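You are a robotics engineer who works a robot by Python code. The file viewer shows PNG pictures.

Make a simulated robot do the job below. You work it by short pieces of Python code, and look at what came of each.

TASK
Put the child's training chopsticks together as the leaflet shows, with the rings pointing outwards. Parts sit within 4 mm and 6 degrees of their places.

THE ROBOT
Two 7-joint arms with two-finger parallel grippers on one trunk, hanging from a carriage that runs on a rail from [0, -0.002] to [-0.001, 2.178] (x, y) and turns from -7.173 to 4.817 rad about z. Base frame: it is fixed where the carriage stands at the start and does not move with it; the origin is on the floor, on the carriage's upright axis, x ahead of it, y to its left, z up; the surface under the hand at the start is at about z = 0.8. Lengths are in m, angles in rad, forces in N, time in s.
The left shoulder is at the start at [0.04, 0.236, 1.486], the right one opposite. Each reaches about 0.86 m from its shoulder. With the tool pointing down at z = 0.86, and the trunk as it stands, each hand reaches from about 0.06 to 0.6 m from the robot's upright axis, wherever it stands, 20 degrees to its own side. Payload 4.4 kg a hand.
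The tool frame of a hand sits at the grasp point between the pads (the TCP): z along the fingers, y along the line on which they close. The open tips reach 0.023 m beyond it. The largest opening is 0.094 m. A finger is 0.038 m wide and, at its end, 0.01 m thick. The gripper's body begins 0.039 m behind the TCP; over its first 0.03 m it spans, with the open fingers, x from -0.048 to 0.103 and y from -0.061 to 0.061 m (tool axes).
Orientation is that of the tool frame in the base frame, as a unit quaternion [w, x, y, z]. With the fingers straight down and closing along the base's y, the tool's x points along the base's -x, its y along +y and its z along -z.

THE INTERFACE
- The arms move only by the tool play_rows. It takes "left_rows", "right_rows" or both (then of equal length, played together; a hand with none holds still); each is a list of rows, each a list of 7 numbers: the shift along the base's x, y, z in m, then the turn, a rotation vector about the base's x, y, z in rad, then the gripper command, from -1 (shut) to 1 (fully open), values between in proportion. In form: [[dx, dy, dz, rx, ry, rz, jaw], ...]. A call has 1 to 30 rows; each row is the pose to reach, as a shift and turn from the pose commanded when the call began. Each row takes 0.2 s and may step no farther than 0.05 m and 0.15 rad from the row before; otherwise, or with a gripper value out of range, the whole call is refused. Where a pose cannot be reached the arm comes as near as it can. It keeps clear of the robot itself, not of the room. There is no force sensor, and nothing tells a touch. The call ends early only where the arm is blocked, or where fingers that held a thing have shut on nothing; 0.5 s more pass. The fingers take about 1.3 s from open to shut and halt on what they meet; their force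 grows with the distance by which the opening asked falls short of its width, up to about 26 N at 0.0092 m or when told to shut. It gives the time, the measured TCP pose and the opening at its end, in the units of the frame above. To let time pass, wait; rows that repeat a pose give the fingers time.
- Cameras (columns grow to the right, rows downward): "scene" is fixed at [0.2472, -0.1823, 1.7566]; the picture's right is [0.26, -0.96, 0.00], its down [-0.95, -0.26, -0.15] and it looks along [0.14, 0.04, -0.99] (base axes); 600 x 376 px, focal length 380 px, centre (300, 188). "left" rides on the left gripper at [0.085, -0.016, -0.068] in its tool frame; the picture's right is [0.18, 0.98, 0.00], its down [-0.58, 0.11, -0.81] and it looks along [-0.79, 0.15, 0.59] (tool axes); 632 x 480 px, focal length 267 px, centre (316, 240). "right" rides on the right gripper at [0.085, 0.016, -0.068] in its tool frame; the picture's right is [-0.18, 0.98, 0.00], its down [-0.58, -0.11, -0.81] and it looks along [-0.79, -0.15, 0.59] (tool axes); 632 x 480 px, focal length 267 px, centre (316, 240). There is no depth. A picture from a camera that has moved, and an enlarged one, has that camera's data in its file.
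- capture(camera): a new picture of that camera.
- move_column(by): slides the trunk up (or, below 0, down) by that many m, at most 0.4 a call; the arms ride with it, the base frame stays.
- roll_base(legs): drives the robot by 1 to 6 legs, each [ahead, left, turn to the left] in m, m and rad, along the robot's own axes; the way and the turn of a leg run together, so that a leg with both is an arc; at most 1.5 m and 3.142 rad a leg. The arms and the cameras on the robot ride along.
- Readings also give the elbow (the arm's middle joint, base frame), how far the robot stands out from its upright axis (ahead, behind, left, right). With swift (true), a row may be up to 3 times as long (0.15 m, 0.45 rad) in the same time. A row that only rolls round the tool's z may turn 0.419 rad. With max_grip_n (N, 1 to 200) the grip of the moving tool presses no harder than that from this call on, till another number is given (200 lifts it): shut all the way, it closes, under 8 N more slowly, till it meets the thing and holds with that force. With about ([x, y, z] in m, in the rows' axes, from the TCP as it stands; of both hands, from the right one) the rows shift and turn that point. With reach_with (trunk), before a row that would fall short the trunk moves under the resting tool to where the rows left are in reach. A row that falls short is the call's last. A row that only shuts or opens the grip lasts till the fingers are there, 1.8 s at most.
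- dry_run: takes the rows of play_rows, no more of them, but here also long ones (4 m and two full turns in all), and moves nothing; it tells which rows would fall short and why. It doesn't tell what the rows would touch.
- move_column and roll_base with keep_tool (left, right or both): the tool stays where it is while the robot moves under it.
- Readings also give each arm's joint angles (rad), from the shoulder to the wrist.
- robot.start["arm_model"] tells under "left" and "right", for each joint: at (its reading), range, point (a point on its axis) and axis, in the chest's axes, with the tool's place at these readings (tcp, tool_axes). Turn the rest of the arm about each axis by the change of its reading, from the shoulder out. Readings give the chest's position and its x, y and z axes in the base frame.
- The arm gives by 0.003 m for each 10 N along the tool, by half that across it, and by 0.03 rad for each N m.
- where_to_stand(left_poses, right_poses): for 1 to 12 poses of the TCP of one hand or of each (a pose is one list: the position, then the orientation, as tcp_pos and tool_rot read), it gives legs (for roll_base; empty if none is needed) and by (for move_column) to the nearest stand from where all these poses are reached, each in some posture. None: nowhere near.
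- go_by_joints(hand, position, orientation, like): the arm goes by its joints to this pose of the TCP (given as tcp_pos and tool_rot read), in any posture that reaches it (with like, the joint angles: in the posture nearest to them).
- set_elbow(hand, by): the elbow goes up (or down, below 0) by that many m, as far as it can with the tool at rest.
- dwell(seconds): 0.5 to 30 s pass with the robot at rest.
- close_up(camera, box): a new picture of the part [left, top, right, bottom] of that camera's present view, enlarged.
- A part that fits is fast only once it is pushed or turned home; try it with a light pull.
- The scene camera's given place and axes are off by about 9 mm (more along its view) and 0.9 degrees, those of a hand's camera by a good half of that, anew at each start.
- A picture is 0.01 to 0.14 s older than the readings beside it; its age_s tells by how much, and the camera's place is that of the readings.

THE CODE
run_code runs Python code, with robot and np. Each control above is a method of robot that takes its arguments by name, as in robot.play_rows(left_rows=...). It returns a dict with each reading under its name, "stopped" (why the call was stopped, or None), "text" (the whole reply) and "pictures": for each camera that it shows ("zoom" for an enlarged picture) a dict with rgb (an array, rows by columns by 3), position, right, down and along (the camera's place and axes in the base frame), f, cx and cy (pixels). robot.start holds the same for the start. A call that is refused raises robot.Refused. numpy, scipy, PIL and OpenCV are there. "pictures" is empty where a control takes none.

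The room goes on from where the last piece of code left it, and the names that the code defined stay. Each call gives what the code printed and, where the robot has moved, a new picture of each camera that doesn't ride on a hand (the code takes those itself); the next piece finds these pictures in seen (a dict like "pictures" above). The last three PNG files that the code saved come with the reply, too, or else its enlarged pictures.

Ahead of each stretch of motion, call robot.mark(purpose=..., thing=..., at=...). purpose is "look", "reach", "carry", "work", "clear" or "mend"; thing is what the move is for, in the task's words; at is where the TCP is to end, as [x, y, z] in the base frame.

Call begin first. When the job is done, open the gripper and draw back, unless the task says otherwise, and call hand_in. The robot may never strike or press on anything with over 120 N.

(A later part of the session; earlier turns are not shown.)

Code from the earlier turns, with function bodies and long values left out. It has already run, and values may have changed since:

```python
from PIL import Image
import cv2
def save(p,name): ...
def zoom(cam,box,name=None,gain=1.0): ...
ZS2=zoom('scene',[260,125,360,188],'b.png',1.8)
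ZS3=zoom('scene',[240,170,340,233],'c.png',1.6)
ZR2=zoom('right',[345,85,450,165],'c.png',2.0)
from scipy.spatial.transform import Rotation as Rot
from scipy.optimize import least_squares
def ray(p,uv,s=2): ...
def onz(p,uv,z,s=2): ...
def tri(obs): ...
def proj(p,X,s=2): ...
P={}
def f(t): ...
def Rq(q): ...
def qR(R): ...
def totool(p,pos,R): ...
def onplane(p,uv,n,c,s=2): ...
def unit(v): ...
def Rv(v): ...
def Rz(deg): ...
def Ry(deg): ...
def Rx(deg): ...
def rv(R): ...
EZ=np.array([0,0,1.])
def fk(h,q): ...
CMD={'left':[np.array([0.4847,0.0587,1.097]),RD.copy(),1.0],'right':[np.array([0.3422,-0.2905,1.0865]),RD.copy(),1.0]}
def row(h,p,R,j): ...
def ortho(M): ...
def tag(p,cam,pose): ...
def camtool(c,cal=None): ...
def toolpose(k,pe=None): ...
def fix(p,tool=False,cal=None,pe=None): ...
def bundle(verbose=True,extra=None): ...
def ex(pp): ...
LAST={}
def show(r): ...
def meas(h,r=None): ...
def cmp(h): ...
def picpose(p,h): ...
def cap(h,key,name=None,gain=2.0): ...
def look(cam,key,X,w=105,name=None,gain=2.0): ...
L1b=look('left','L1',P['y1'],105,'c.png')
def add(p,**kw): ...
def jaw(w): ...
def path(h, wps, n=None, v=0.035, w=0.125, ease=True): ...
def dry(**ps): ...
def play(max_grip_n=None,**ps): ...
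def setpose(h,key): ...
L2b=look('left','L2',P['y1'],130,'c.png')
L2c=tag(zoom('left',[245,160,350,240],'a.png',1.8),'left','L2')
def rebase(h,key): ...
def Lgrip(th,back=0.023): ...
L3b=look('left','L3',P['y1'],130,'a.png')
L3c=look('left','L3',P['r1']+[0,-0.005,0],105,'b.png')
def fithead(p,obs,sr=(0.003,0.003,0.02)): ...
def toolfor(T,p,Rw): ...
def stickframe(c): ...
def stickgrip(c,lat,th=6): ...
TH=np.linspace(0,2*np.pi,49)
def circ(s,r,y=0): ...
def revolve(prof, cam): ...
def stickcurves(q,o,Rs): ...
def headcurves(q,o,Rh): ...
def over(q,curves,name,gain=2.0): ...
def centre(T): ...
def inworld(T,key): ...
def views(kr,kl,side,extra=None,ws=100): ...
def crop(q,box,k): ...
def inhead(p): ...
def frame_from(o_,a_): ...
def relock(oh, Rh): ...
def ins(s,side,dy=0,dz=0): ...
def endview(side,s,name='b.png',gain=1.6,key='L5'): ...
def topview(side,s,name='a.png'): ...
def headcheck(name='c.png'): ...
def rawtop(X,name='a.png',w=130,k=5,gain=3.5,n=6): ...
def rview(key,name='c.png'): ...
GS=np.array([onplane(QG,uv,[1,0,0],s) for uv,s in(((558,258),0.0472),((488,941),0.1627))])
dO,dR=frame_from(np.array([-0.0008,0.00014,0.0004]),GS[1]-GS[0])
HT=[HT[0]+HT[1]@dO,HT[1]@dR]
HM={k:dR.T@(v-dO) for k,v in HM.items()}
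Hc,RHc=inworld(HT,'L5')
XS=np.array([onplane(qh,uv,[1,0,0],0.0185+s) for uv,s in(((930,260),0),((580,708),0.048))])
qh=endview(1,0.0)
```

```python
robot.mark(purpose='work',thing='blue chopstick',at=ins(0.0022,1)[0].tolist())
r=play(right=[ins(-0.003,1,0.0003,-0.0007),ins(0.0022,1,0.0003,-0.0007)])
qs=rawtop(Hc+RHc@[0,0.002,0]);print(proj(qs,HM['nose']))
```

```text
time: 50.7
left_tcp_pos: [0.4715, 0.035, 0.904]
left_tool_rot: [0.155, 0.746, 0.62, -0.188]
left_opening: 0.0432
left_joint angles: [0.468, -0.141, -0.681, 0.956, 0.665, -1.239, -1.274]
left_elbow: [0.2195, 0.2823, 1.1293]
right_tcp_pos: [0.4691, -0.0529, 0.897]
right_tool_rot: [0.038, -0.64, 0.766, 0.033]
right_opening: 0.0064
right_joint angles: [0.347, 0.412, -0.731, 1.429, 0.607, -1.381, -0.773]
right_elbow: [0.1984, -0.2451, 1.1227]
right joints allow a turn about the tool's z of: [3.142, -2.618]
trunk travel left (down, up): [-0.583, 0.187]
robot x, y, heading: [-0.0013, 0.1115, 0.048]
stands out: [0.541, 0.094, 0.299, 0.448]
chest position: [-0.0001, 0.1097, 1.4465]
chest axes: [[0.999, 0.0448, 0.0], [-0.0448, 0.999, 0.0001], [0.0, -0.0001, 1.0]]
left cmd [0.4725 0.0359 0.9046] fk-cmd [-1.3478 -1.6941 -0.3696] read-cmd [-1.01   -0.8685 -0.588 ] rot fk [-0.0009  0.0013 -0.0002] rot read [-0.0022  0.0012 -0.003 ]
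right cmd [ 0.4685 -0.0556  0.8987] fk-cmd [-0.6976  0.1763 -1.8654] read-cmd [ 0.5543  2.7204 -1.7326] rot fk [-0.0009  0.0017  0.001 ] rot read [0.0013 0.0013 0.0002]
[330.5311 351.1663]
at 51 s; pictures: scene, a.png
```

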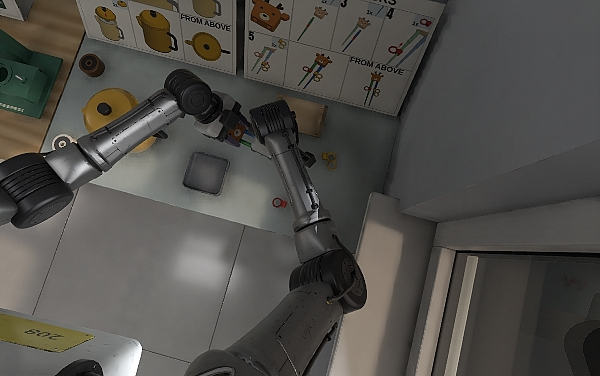

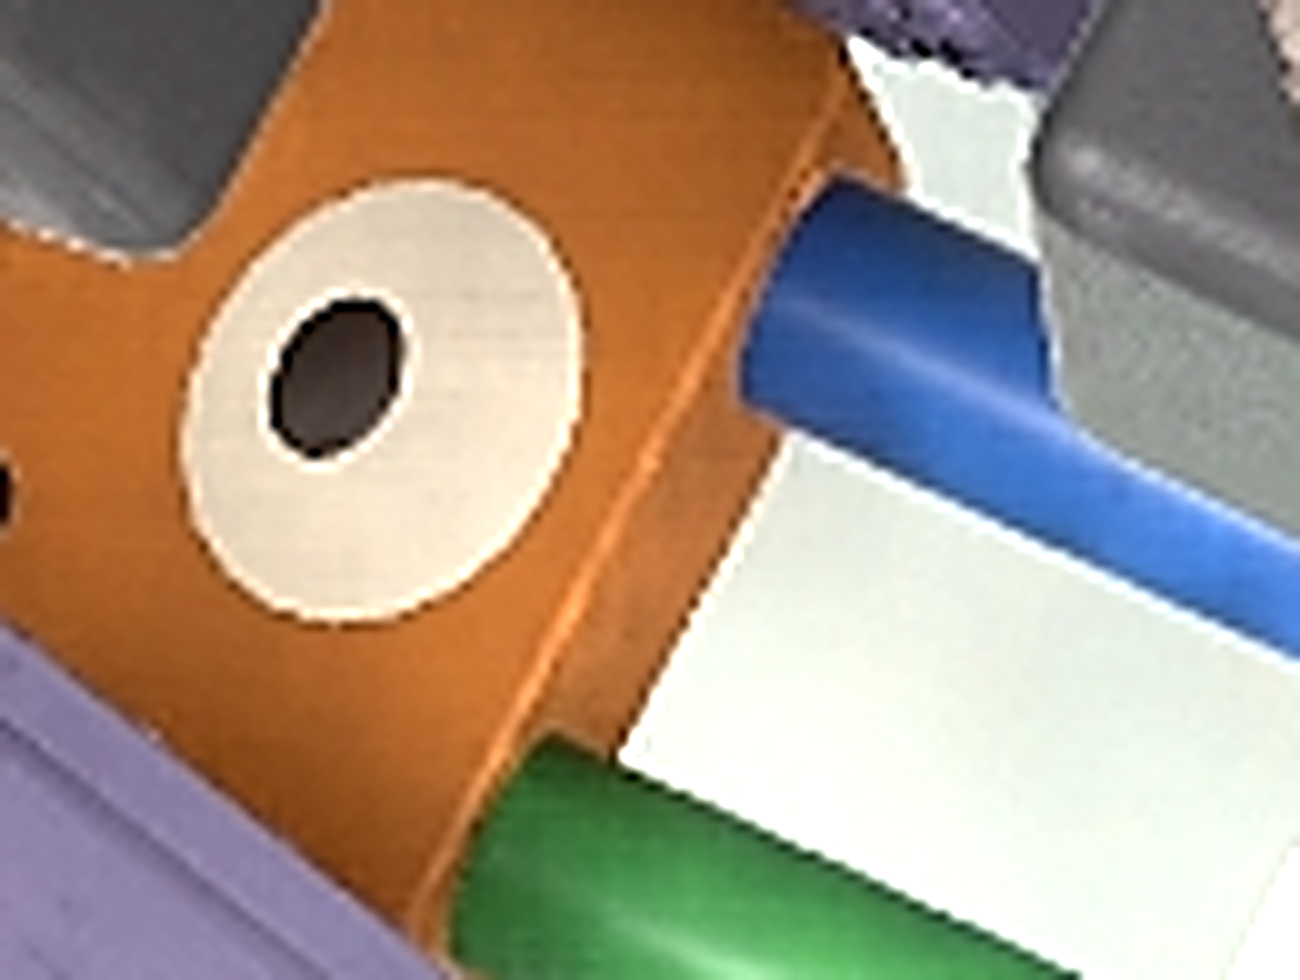

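```python
from scipy import ndimage as ndi
def score(rgb,col):
    f=cv2.GaussianBlur(rgb.astype(np.float32),(0,0),0.8);r_,g_,b_=f[...,0],f[...,1],f[...,2]
    if col=='r': return (r_-g_)/(r_+g_+6)-1.2*np.maximum(0,(g_-b_)/(r_+6)-0.08),0.24
    return (np.minimum(r_*0.85,g_)-b_)/(g_+b_+6)-1.5*np.maximum(0,0.62-(g_+2)/(r_+2))-2*np.maximum(0,(g_+1)/(r_+1)-0.98),0.30
def contour(p,col,X,rad=0.04,step=3,mask=None,tool=False):
    q=fix(p,tool);sc,th=score(p['rgb'],col);m=(sc>th).astype(np.uint8)
    c=proj(q,X,1);rp=1.35*rad*q['f']/((X-q['position'])@q['along']);yy,xx=np.mgrid[:m.shape[0],:m.shape[1]]
    m[(xx-c[0])**2+(yy-c[1])**2>rp*rp]=0
    f=cv2.GaussianBlur(p['rgb'].astype(np.float32),(0,0),0.7);ms=cv2.GaussianBlur(m.astype(np.float32),(0,0),2);gy,gx=np.gradient(ms);out=[]
    for cc in cv2.findContours(m,cv2.RETR_LIST,cv2.CHAIN_APPROX_NONE)[0]:
        if len(cc)<40: continue
        for x,y in cc[::step,0]:
            if min(x,y)<5 or x>m.shape[1]-6 or y>m.shape[0]-6: continue
            if mask is not None and not mask(2*x+1,2*y+1): continue
            n=-np.array([gx[y,x],gy[y,x]]);n/=np.linalg.norm(n)+1e-9;ts=np.arange(-2,3.01,0.25)
            v=np.stack([ndi.map_coordinates(f[...,k],[y+ts*n[1],x+ts*n[0]],order=1) for k in range(3)],1)
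            d=v[-1]-v[0];w=(v-v[0])@d/(d@d+1e-6);i=np.argmax(w>0.5);t=ts[i]-0.25*(w[i]-0.5)/(w[i]-w[i-1]+1e-9) if i else 0.5
            out.append(2*(np.array([x,y])+t*n+0.5))
    return np.array(out)
def rays(q,uv):
    d=q['along']+np.outer((uv[:,0]/2-q['cx'])/q['f'],q['right'])+np.outer((uv[:,1]/2-q['cy'])/q['f'],q['down'])
    return np.tile(q['position'],(len(d),1)),d/np.linalg.norm(d,axis=1)[:,None]
SH={'r':np.array([.016,.0071,.0063,.009,.0177,.011,.002]),'y':np.array([.016,.0071,.0063,.009,.0177,.011,.002,.031,.0177])};SIDE={'r':-1,'y':1}
def sdf(X,sh,side):
    x,y,z=X[...,0],X[...,1],X[...,2]
    dr=np.hypot(y,z)-(sh[1]+(sh[2]-sh[1])*np.clip(x/sh[0],0,1));dx=np.abs(x-sh[0]/2)-sh[0]/2
    d=np.minimum(np.maximum(dr,dx),0)+np.hypot(np.maximum(dr,0),np.maximum(dx,0))
    for s,l in [(sh[3],sh[4])]+([(sh[7],sh[8])] if len(sh)>7 else []):
        d=np.minimum(d,np.hypot(np.hypot(x-s,y-side*l)-sh[5],z)-sh[6])
    return d
def raymin(Oo,D,o,Rr,sh,side):
    Oo=(Oo-o)@Rr;D=D@Rr;t=((np.array([.018,side*.012,0])-Oo)*D).sum(1)
    for ts in(np.arange(-.034,.034,.0005),np.linspace(-.0005,.0005,21),np.linspace(-.00005,.00005,11)):
        T=t[:,None]+ts;d=sdf(Oo[:,None]+T[...,None]*D[:,None],sh,side);i=d.argmin(1);t=T[np.arange(len(t)),i]
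    return d.min(1)
def fitring(col,qs_,uvs,o,Rr,shape=False,vs=0.0003,prior=(0.003,0.1),fs=1.0):
    rr=[rays(q,uv) for q,uv in zip(qs_,uvs)];ns=len(SH[col]) if shape else 0;nv=len(rr)
    def res(x):
        sh=SH[col]+(x[6:6+ns] if shape else 0);v=x[6+ns:].reshape(nv,2)
        r=[raymin(Oo+q['right']*e[0]+q['down']*e[1],D,o+x[:3],Rr@Rv(x[3:6]*50),sh,SIDE[col])/1e-4 for (Oo,D),q,e in zip(rr,qs_,v)]
        r=np.concatenate(r);r=np.sign(r)*f_*np.sqrt(np.log1p((r/f_)**2))
        return np.r_[r,4*v.ravel()/vs,4*x[:3]/prior[0],4*x[3:6]*50/prior[1]]
    x=np.zeros(6+ns+2*nv)
    for f_ in(8*fs,2.5*fs,fs):
        s=least_squares(lambda y:res((y-1)*1e-3),x*1e3+1,diff_step=1e-2,max_nfev=25);x=(s.x-1)*1e-3
    if shape: SH[col]=SH[col]+x[6:6+ns];print('shape',SH[col]*1e3)
    print('median res mm',np.median(np.abs(s.fun))*0.1,'view shifts',x[6+ns:]*1e3,'moved',x[:3]*1e3,np.degrees(x[3:6]*50))
    return o+x[:3],Rr@Rv(x[3:6]*50)
def ringcurves(q,o,Rr,col):
    sh=SH[col];cam=Rr.T@(q['position']-o);cs=revolve([(0,0.005),(0,sh[1]),(sh[0],sh[2])],cam)
    for s,l in [(sh[3],sh[4])]+([(sh[7],sh[8])] if len(sh)>7 else []):
        C=np.c_[s+sh[5]*np.cos(TH),SIDE[col]*l+sh[5]*np.sin(TH),0*TH];Tn=np.c_[-np.sin(TH),np.cos(TH),0*TH];N=np.cross(Tn,C-cam);N/=np.linalg.norm(N,axis=1)[:,None]
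        cs+=[C+sh[6]*N,C-sh[6]*N]
    return [o+c@Rr.T for c in cs]
def ypr(Rr): return Rot.from_matrix(Rr).as_euler('ZYX',degrees=True)
def sheet(qs_,o,Rr,col,name):
    ims=[]
    for q in qs_:
        over(q,ringcurves(q,o,Rr,col),'t.jpg');im=Image.open('t.jpg');uv=np.concatenate([proj(q,c) for c in ringcurves(q,o,Rr,col)]);c=(uv.min(0)+uv.max(0))/2;w=np.ptp(uv,axis=0).max()*0.56
        ims.append(np.array(im.crop((c[0]-w,c[1]-w,c[0]+w,c[1]+w)).resize((500,500),Image.LANCZOS)))
    while len(ims)%3: ims.append(ims[0]*0)
    Image.fromarray(np.vstack([np.hstack(ims[i:i+3]) for i in range(0,len(ims),3)])).save(name)
RW={}
Lr=look('left','L5',P['r1'],105)
for col,ps,o_,R_ in(('r',[ZS3,L2c,L3c,Lr],P['rw'],Rz(177.5)@Ry(3)@Rx(9)),('y',[ZS2,ZR2,L1b,L2b,L3b],P['yw'],Rz(195)@Ry(3)@Rx(-7))):
    qq=[fix(p) for p in ps];uvs=[contour(p,col,o_+R_@[.012,SIDE[col]*.012,0],0.02 if col=='r' else 0.033,step=2 if p['cam']=='scene' else 7) for p in ps];print([len(u) for u in uvs])
    RW[col]=fitring(col,qq,uvs,o_,R_,True);print(col,RW[col][0],ypr(RW[col][1]));sheet(qq,*RW[col],col,col+'.png')
```

```text
[171, 125, 127, 116]
shape [15.9373  7.4572  6.4936  9.9426 17.4706 10.9309  1.9622]
median res mm 0.03485386021571469 view shifts [ 0.2108 -0.3089  0.0848  0.1192  0.0407  0.1306 -0.3611 -0.2578] moved [ 0.065  -0.1643  0.1298] [ 0.7717  0.2416 -2.0261]
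r [ 0.3508 -0.1186  0.8072] [175.5366   3.567    9.6593]
[278, 153, 173, 292, 223]
shape [15.9426  7.3997  6.5724 10.2999 17.4053 10.9298  1.9265 32.2922 17.072 ]
median res mm 0.04212624952525062 view shifts [-0.0094  0.0743  0.3692 -0.2462  0.0506 -0.5177  0.4323  0.3422  0.4052  0.0263] moved [-0.2361 -0.8286 -0.2242] [-0.1102  0.4659  1.8851]
y [ 0.498  -0.1851  0.8072] [-163.1826    3.6923   -7.0041]
at 51 s; pictures: r.png, y.png
```

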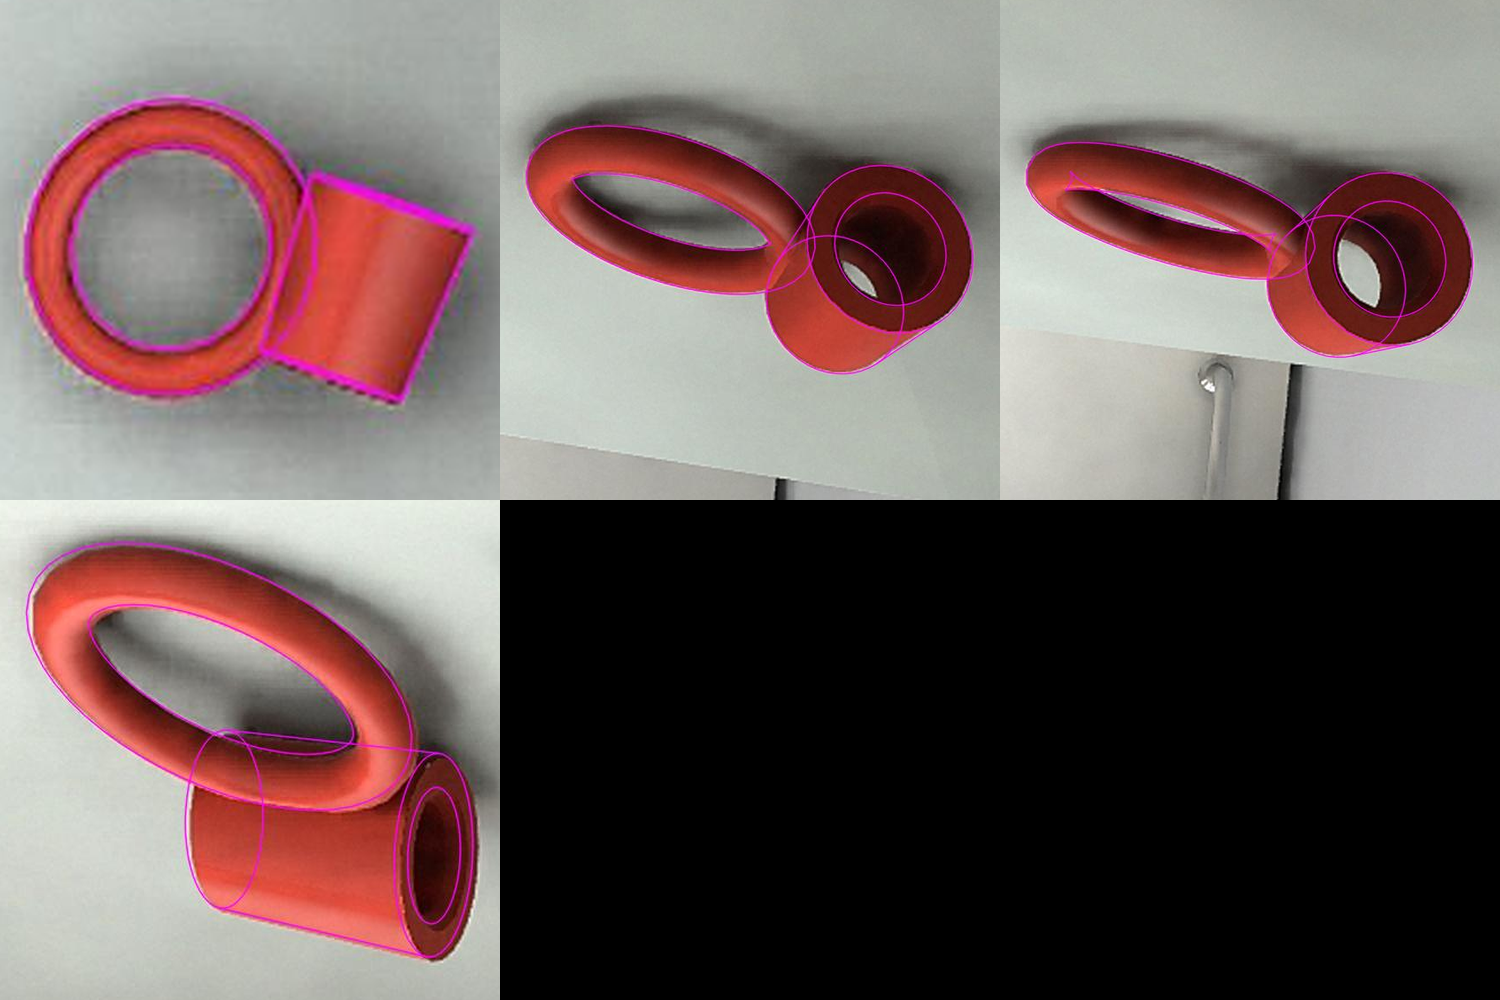

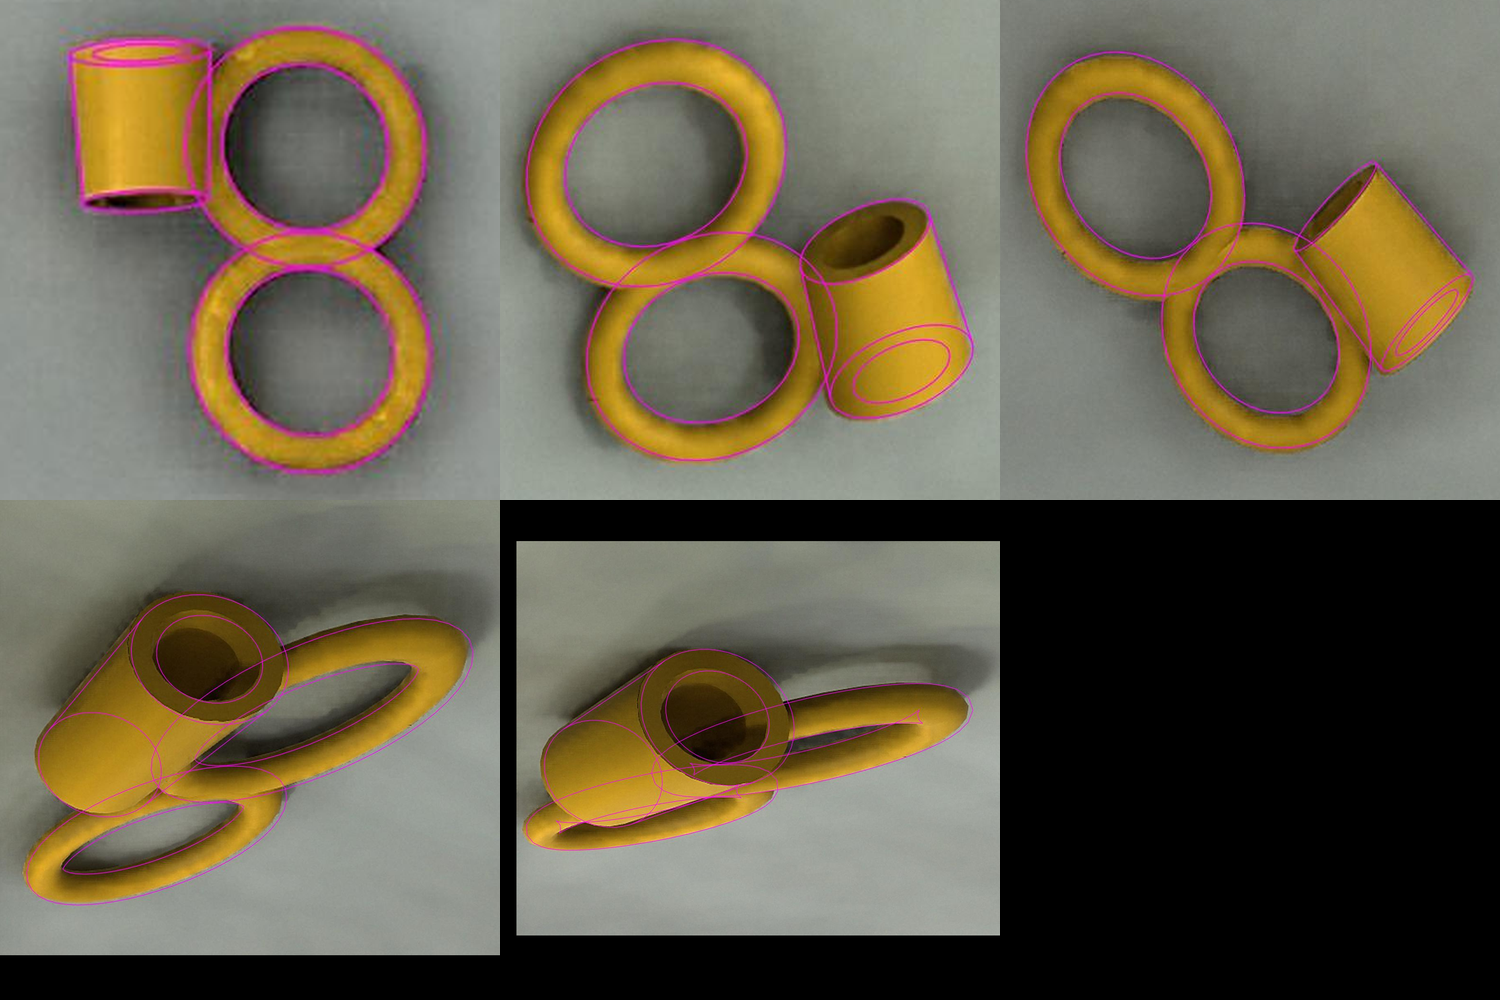

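```python
SH['r']=np.array([.016,.00748,.0065,.01,.0175,.01095,.00197]);SH['y']=np.r_[SH['r'],.032,.0175]
print('left box corner in head frame',HT[1].T@(np.array([-0.048,0,-0.0485])-HT[0]))
def ringgrip(col,o,Rr,pitch,camside,lat=0.0095,clear=0.0005):
    yaw=ypr(Rr)[0];side=SIDE[col];sc=0.010 if col=='r' else 0.021;half=0.013 if col=='r' else 0.024
    F=Rz(yaw)@Ry(pitch);x=F[:,1]*(-side if camside=='sleeve' else side);z=-F[:,2];Rg=np.c_[x,np.cross(z,x),z]
    c=o+Rr@[sc,side*0.0175,0];c=c+F[:,1]*(side*(lat+0.0187)-(c-o)@F[:,1])
    zt=o[2]-0.0075;ztip=zt+clear+np.sin(np.radians(pitch))*(half+0.009)
    c=c+z*(ztip-c[2])/z[2]
    return c-0.023*z,Rg
pR,RR=ringgrip('r',*RW['r'],2.2,'sleeve');print(pR,RR)
p0,R0_,_=ins(0.0005,1,0.0003,-0.0005);j=jaw(0.0135)
sv=CMD['right'];CMD['right']=[p0,R0_,j]
pr=path('right',[(p0+[0,-0.002,0.02],R0_,j),(p0+[-0.02,-0.012,0.029],R0_,jaw(0.018)),(np.array([0.37,-0.087,0.912]),RR,jaw(0.036)),(pR+0.02*EZ,RR,jaw(0.038))],v=0.022)
CMD['right']=sv;print(len(pr),dry(right=pr+[(pR,RR,0)]));print(np.array([x[0] for x in pr[:4]])-p0)
robot.mark(purpose='clear',thing='blue chopstick',at=(p0+0.022*EZ).tolist())
r=play(right=[(p0,R0_,j)])
robot.mark(purpose='reach',thing='red ring',at=pR.tolist())
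r=play(right=pr)
setpose('right','R14');setpose('left','L14')
def rsee(col,key,o,Rr,w=200,name='a.png'):
    p=look('right',key,o+Rr@[0.010 if col=='r' else 0.02,SIDE[col]*0.011,0],w);q=fix(p);over(q,ringcurves(q,o,Rr,col),name);return p
R14=rsee('r','R14',*RW['r']);L14=look('left','L14',P['r1'],105);q=fix(L14);over(q,ringcurves(q,*RW['r'],'r'),'b.png');headcheck();
```

```text
left box corner in head frame [0.0032 0.     0.0884]
[ 0.3425 -0.0897  0.824 ] [[-0.0778 -0.9962  0.0383]
 [-0.997   0.0778 -0.003 ]
 [ 0.     -0.0384 -0.9993]]
11 every row is in reach
[[ 0.     -0.0003  0.0079]
 [-0.0016 -0.0034  0.0228]
 [-0.0222 -0.0128  0.029 ]
 [-0.0439 -0.0199  0.0274]]
time: 51.7
left_tcp_pos: [0.4715, 0.0355, 0.9045]
left_tool_rot: [0.155, 0.745, 0.621, -0.187]
left_opening: 0.0432
left_joint angles: [0.468, -0.14, -0.681, 0.958, 0.663, -1.239, -1.272]
left_elbow: [0.2195, 0.2823, 1.1293]
right_tcp_pos: [0.4683, -0.0543, 0.898]
right_tool_rot: [0.038, -0.64, 0.767, 0.032]
right_opening: 0.0135
right_joint angles: [0.349, 0.408, -0.731, 1.429, 0.606, -1.382, -0.77]
right_elbow: [0.1975, -0.2449, 1.1259]
right joints allow a turn about the tool's z of: [3.142, -2.618]
trunk travel left (down, up): [-0.583, 0.187]
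robot x, y, heading: [-0.0013, 0.1115, 0.048]
stands out: [0.541, 0.094, 0.299, 0.448]
chest position: [-0.0002, 0.1096, 1.4465]
chest axes: [[0.999, 0.0448, 0.0], [-0.0448, 0.999, 0.0], [0.0, 0.0, 1.0]]
left cmd [0.4725 0.0359 0.9046] fk-cmd [-0.9282 -1.2802 -0.1089] read-cmd [-1.01   -0.3685 -0.088 ] rot fk [ 0.0005 -0.0004  0.0013] rot read [-0.0009  0.0004  0.0001]
right cmd [ 0.4688 -0.0539  0.8989] fk-cmd [-0.2236  0.8057 -1.0284] read-cmd [-0.5452 -0.3547 -0.918 ] rot fk [ 0.0015  0.0003 -0.0005] rot read [-0.0003  0.0001 -0.0012]
time: 54.3
left_tcp_pos: [0.4715, 0.0355, 0.9045]
left_tool_rot: [0.155, 0.745, 0.621, -0.187]
left_opening: 0.0432
left_joint angles: [0.468, -0.14, -0.681, 0.96, 0.663, -1.241, -1.272]
left_elbow: [0.2195, 0.2823, 1.1293]
right_tcp_pos: [0.3422, -0.089, 0.8441]
right_tool_rot: [0.008, -0.678, 0.734, -0.014]
right_opening: 0.0366
right_joint angles: [0.087, 0.545, -0.806, 1.632, 0.422, -1.292, -0.702]
right_elbow: [0.11, -0.2961, 1.1178]
right joints allow a turn about the tool's z of: [2.967, -3.491]
trunk travel left (down, up): [-0.583, 0.187]
robot x, y, heading: [-0.0013, 0.1115, 0.048]
stands out: [0.541, 0.094, 0.299, 0.493]
chest position: [-0.0002, 0.1096, 1.4461]
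chest axes: [[0.999, 0.0448, 0.0], [-0.0448, 0.999, 0.0], [0.0, 0.0, 1.0]]
left cmd [0.4725 0.0359 0.9046] fk-cmd [-0.9535 -1.4941  0.1322] read-cmd [-1.01   -0.3685 -0.088 ] rot fk [ 0.0003 -0.0004  0.    ] rot read [-0.0009  0.0004  0.0001]
right cmd [ 0.3425 -0.0897  0.844 ] fk-cmd [-1.1696 -0.5987 -0.3486] read-cmd [-0.2921  0.6528  0.1108] rot fk [-0.005   0.0076 -0.0037] rot read [-0.0067  0.0075 -0.0015]
R14 pose-cmd [-1.154  -0.2757  0.0238] [-0.0046  0.0075 -0.0035]
L14 pose-cmd [-0.8528 -0.4422  0.3567] [ 0.0006 -0.0002  0.    ]
at 54 s; pictures: scene, a.png, b.png, c.png
```

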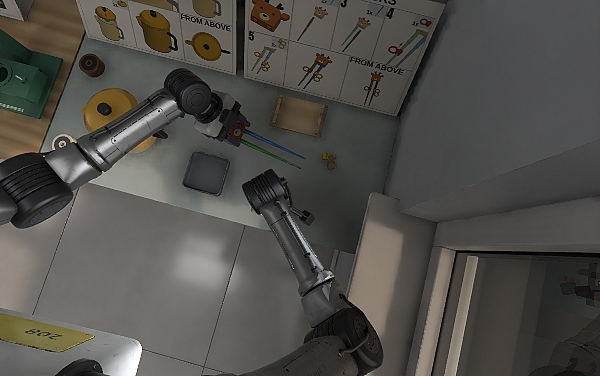

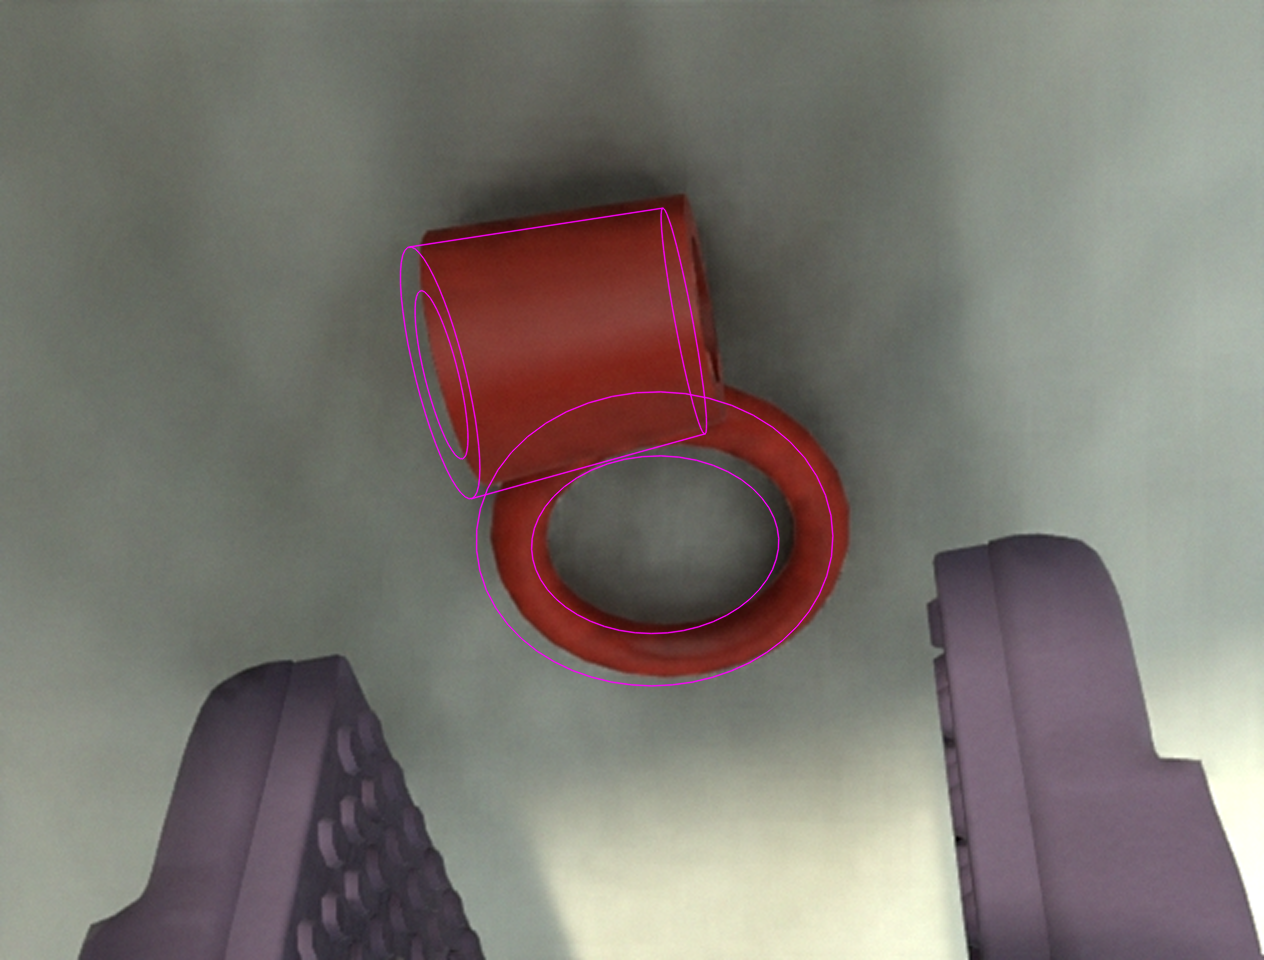

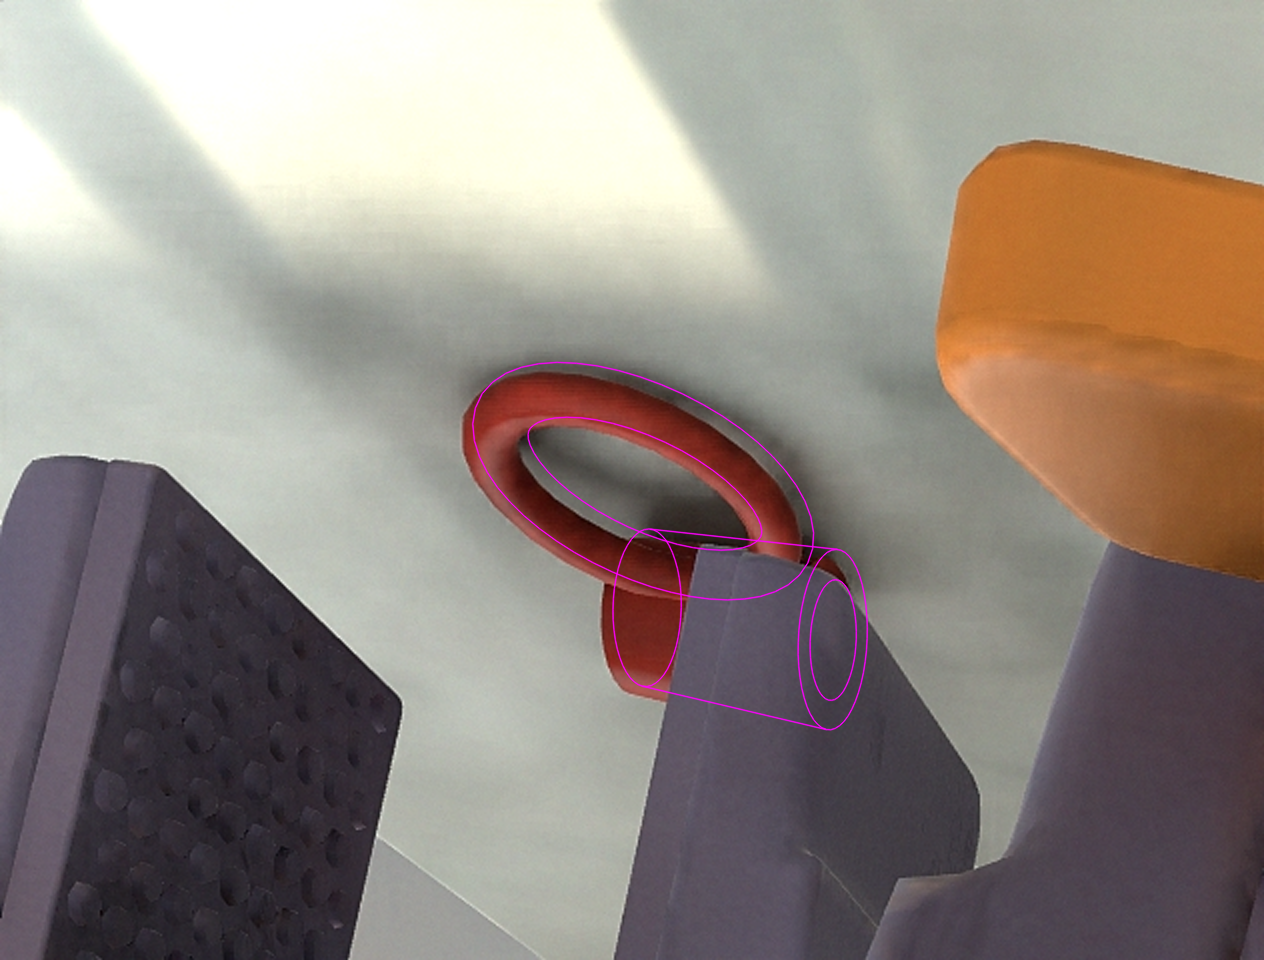

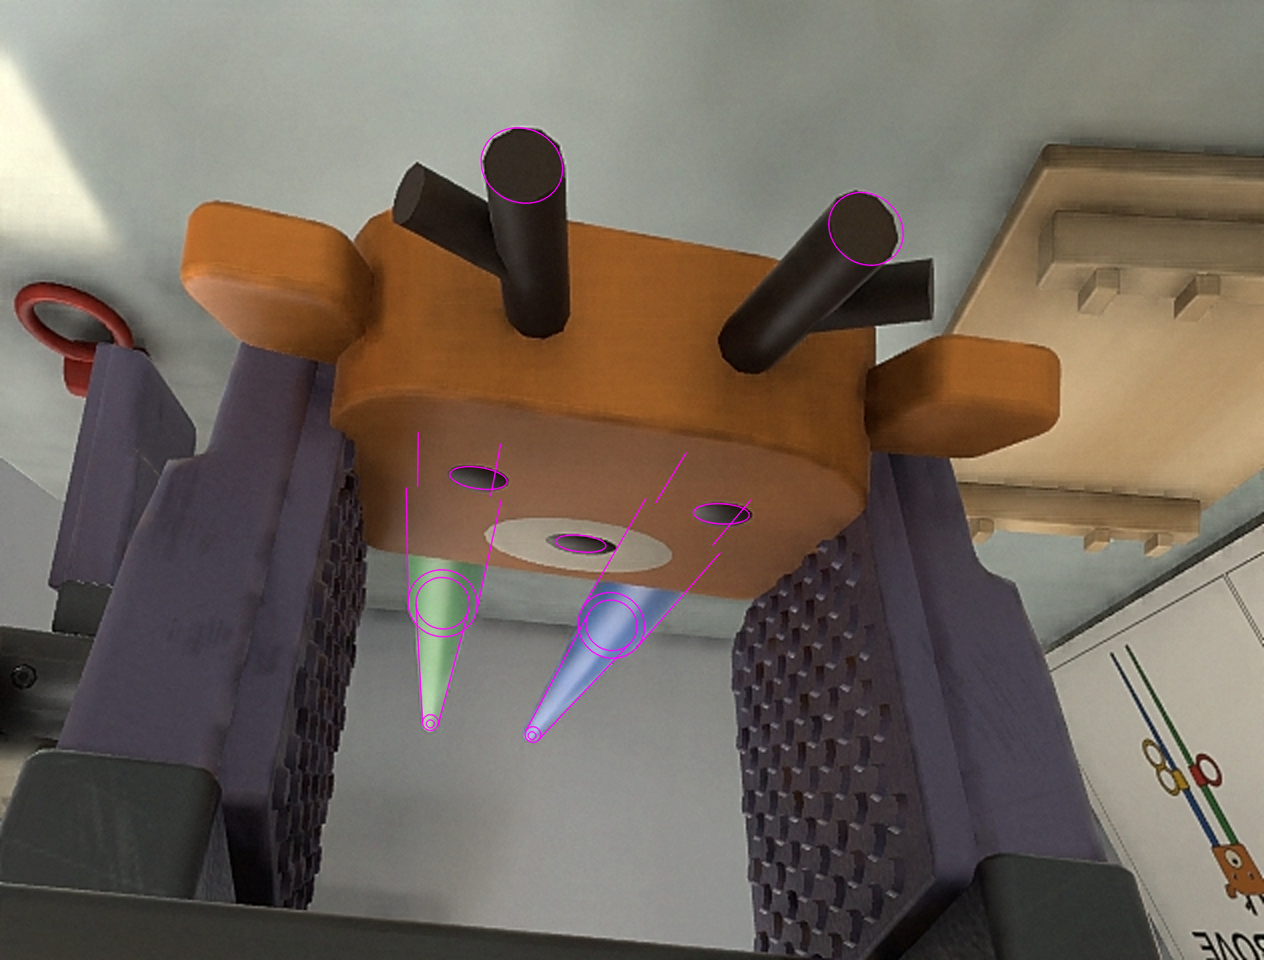

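```python
o,Rr=RW['r'];uv=contour(R14,'r',o+Rr@[.01,-.012,0],0.02,3)
o1,Rr1=fitring('r',[fix(R14)],[uv],o,Rr,vs=1e-5,prior=(0.002,0.01));print(o1,ypr(Rr1))
t,Rt=toolpose('R14');q=fix(L14)
for X,u in(((-.0185,.019,.0228),(157,464)),((.0185,.019,.0228),(403,702)),((-.0185,-.019,.0228),(699,544))): print(np.array(u)-proj(q,t+Rt@X))
print('ring',np.array([632,491])-proj(q,o1+Rr1@[.01,-.0175,0]),'px/mm',q['f']*2/np.linalg.norm(o1-q['position'])/1000)
```

```text
median res mm 0.023310375230314002 view shifts [0.     0.0001] moved [-1.3689 -0.4179 -0.3049] [-0.1116 -0.1543 -0.2686]
[ 0.3495 -0.119   0.8069] [175.2455   3.4596   9.5299]
[-2.5748 -1.5713]
[0.827  1.0302]
[-0.4963  0.281 ]
ring [-1.3996  6.5071] px/mm 10.301610680227535
at 54 s; pictures: none, as the robot has not moved
```

```python
RW['r']=(o1+[0,-0.0002,0.0003],Rr1);rebase('right','R14')
pR,RR=ringgrip('r',*RW['r'],2.6,'sleeve',clear=0.0002)
robot.mark(purpose='reach',thing='red ring',at=pR.tolist())
r=play(right=path('right',[(pR,RR,jaw(0.033))],n=4))
setpose('right','R15')
R15=rsee('r','R15',*RW['r']);L15=look('left','L14',P['r1'],105);q=fix(L15);t,Rt=toolpose('R15')
def padcurves(t,Rt,w): return [t+np.array([[.0185,s*(w/2+.0006),0],[.0185,s*(w/2+.0006),.0228],[-.0185,s*(w/2+.0006),.0228],[-.0185,s*(w/2+.0006),0]])@Rt.T for s in(1,-1)]
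over(q,ringcurves(q,*RW['r'],'r')+padcurves(t,Rt,LAST['right_opening']),'b.png')
o,Rr=RW['r'];uv=contour(R15,'r',o+Rr@[.01,-.012,0],0.02,3);o1,Rr1=fitring('r',[fix(R15)],[uv],o,Rr,vs=1e-5,prior=(0.002,0.01))
for oo,rr_ in((o,Rr),(o1,Rr1)):print([Rt.T@(oo+rr_@[s,-.0175,0]-t)*1e3 for s in(-.003,.023)])
```

```text
time: 55.5
left_tcp_pos: [0.4715, 0.0352, 0.9045]
left_tool_rot: [0.155, 0.745, 0.621, -0.187]
left_opening: 0.0432
left_joint angles: [0.468, -0.14, -0.681, 0.96, 0.663, -1.241, -1.272]
left_elbow: [0.2195, 0.2823, 1.1293]
right_tcp_pos: [0.3425, -0.0884, 0.8238]
right_tool_rot: [0.015, -0.678, 0.735, -0.017]
right_opening: 0.0337
right_joint angles: [0.087, 0.522, -0.815, 1.564, 0.403, -1.227, -0.712]
right_elbow: [0.1073, -0.2862, 1.1138]
right joints allow a turn about the tool's z of: [2.967, -3.491]
trunk travel left (down, up): [-0.583, 0.187]
robot x, y, heading: [-0.0013, 0.1115, 0.048]
stands out: [0.541, 0.094, 0.299, 0.486]
chest position: [-0.0001, 0.1095, 1.4462]
chest axes: [[0.999, 0.0447, 0.0], [-0.0447, 0.999, -0.0002], [0.0, 0.0002, 1.0]]
left cmd [0.4725 0.0359 0.9046] fk-cmd [-0.8586 -1.7494  0.2494] read-cmd [-1.01   -0.6685 -0.088 ] rot fk [ 0.0001 -0.0004 -0.0001] rot read [-0.0009  0.0004  0.0001]
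right cmd [ 0.3411 -0.0902  0.8238] fk-cmd [0.9832 1.0919 0.6363] read-cmd [ 1.3711  1.8169 -0.031 ] rot fk [ 0.001  -0.0004  0.0003] rot read [-0.001   0.0001  0.0023]
R15 pose-cmd [0.9235 0.7508 0.6355] [-0.0004 -0.      0.0009]
median res mm 0.018680327167303 view shifts [-0.      0.0001] moved [ 0.666   0.4263 -0.2081] [ 0.0719 -0.0238  0.0085]
[array([ 11.7686, -12.1012,  20.5969]), array([11.7458, 13.8959, 20.9856])]
[array([ 11.2924, -12.7177,  20.8561]), array([11.2717, 13.2796, 21.2335])]
at 56 s; pictures: scene, a.png, b.png
```

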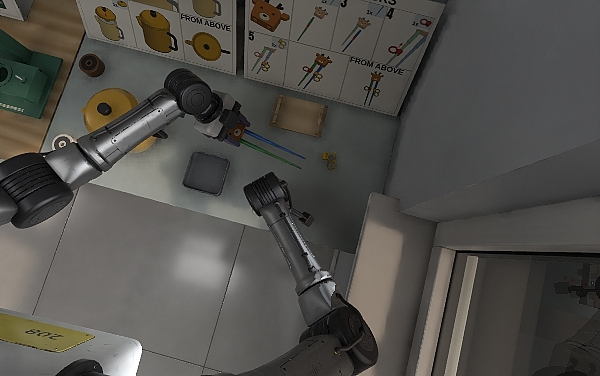

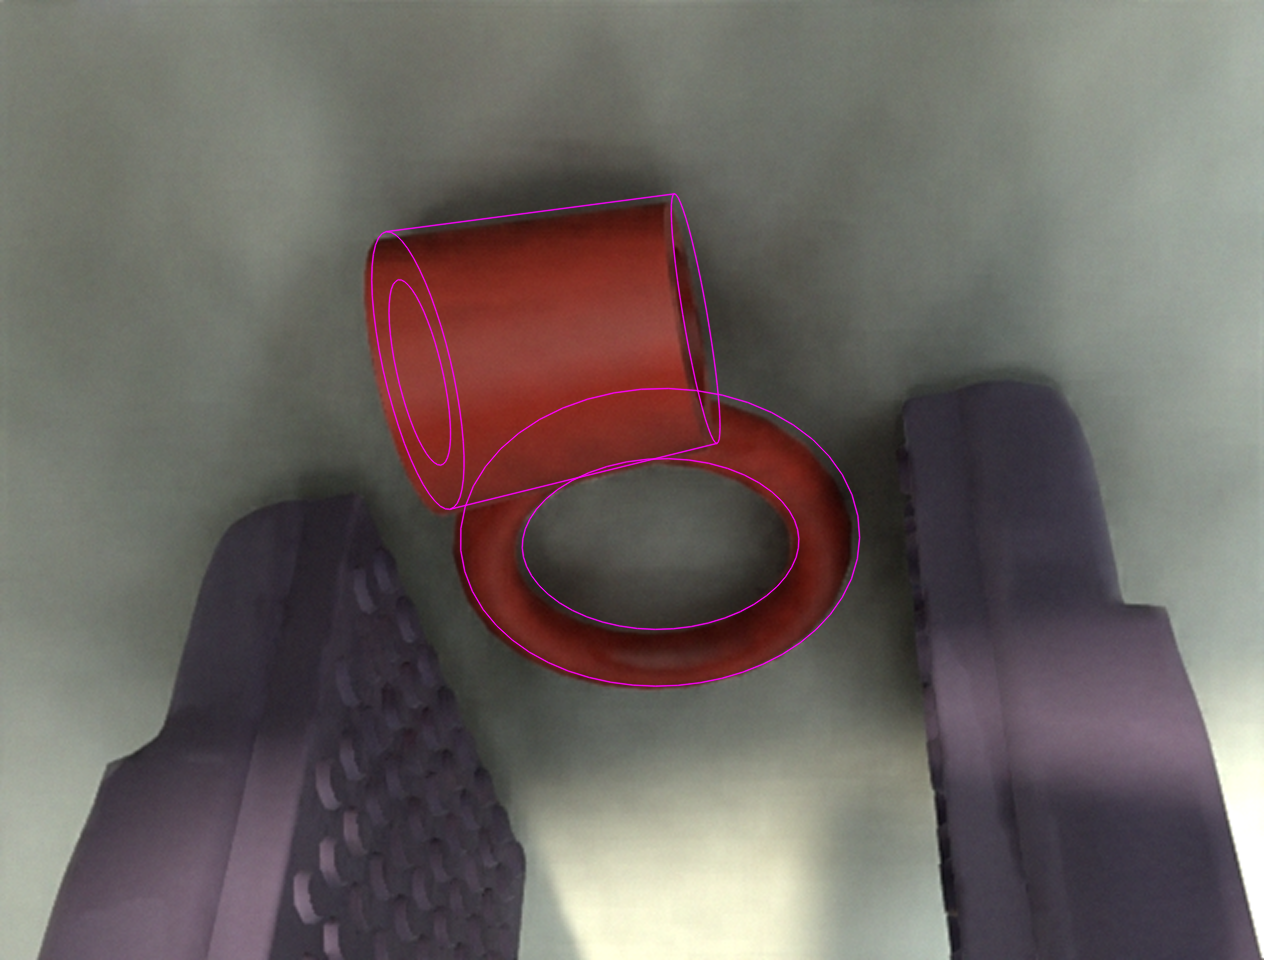

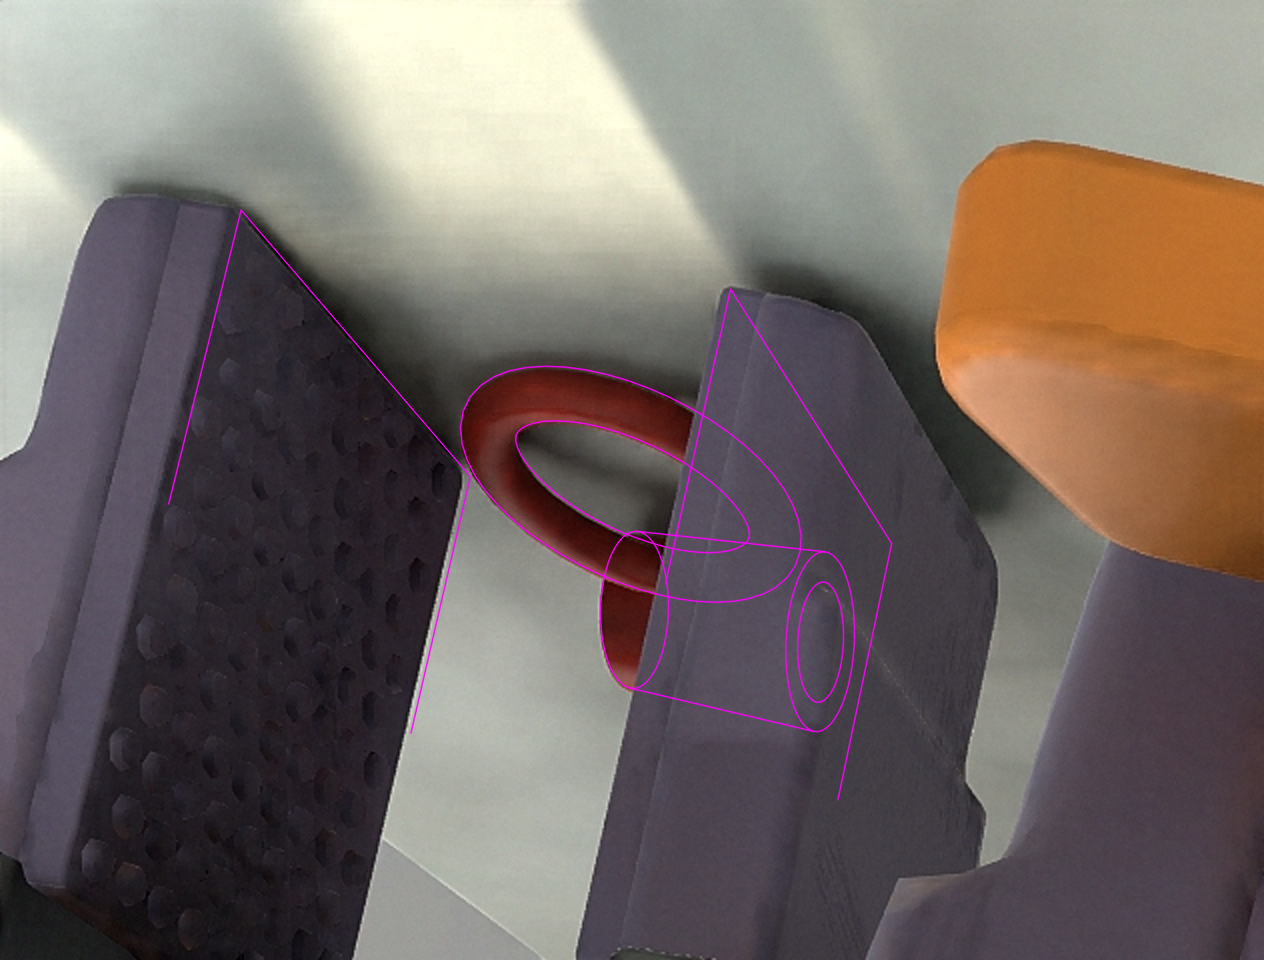

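```python
pR2=pR+[0,-0.0005,-0.0009]
robot.mark(purpose='reach',thing='red ring',at=pR2.tolist())
r=play(right=[(pR2,RR,jaw(0.031)),(pR2,RR,-1)])
RT=[Rt.T@(o1-t),Rt.T@Rr1]
setpose('right','R16')
def inhand(col,key,name='a.png',w=200,mask=None,prior=(0.003,0.1)):
    o,Rr=RT;X=o+Rr@[0.010 if col=='r' else 0.02,SIDE[col]*0.011,0];t,Rt=toolpose(key)
    p=look('right',key,t+Rt@X,w);q=fix(p,True);uv=contour(p,col,X,0.02 if col=='r' else 0.033,3,mask,True)
    o,Rr=fitring(col,[q],[uv],o,Rr,vs=1e-5,prior=prior);over(q,ringcurves(q,o,Rr,col),name)
    print('contacts',[(o+Rr@[s,SIDE[col]*.0175,0])*1e3 for s in(-.003,.023 if col=='r' else .045)]);return [o,Rr]
RT=inhand('r','R16');print(ypr(inworld(RT,'R16')[1]))
```

```text
time: 56.4
left_tcp_pos: [0.4712, 0.0352, 0.9043]
left_tool_rot: [0.156, 0.745, 0.622, -0.187]
left_opening: 0.0432
left_joint angles: [0.468, -0.14, -0.681, 0.96, 0.663, -1.241, -1.272]
left_elbow: [0.2195, 0.2823, 1.1293]
right_tcp_pos: [0.3402, -0.0893, 0.8235]
right_tool_rot: [0.014, -0.676, 0.736, -0.016]
right_opening: 0.0037
right_joint angles: [0.084, 0.525, -0.815, 1.564, 0.405, -1.223, -0.712]
right_elbow: [0.1056, -0.2861, 1.114]
right joints allow a turn about the tool's z of: [2.967, -3.491]
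trunk travel left (down, up): [-0.583, 0.187]
robot x, y, heading: [-0.0013, 0.1115, 0.048]
stands out: [0.541, 0.094, 0.299, 0.487]
chest position: [-0.0003, 0.1095, 1.4461]
chest axes: [[0.999, 0.0448, -0.0002], [-0.0448, 0.999, -0.0002], [0.0002, 0.0002, 1.0]]
left cmd [0.4725 0.0359 0.9046] fk-cmd [-1.1593 -1.7047  0.0554] read-cmd [-1.31   -0.6685 -0.288 ] rot fk [ 0.0001 -0.0002  0.    ] rot read [-0.002  -0.0005  0.0019]
right cmd [ 0.3411 -0.0907  0.8229] fk-cmd [-0.8457  0.2784  0.4423] read-cmd [-0.9289  1.4169  0.569 ] rot fk [ 0.002   0.0011 -0.0003] rot read [-0.0008  0.0029 -0.002 ]
R16 pose-cmd [-1.5346  0.9552  1.0999] [ 0.0022  0.002  -0.0006]
median res mm 0.217960876277996 view shifts [ 0.0001 -0.0001] moved [  8.6934   3.8607 -17.6611] [-17.8343   8.3869  11.1373]
contacts [array([19.7078, -4.9811, -2.3601]), array([24.7121, 20.2068,  1.7054])]
[-173.4855   11.4484   -6.995 ]
at 56 s; pictures: scene, a.png
```

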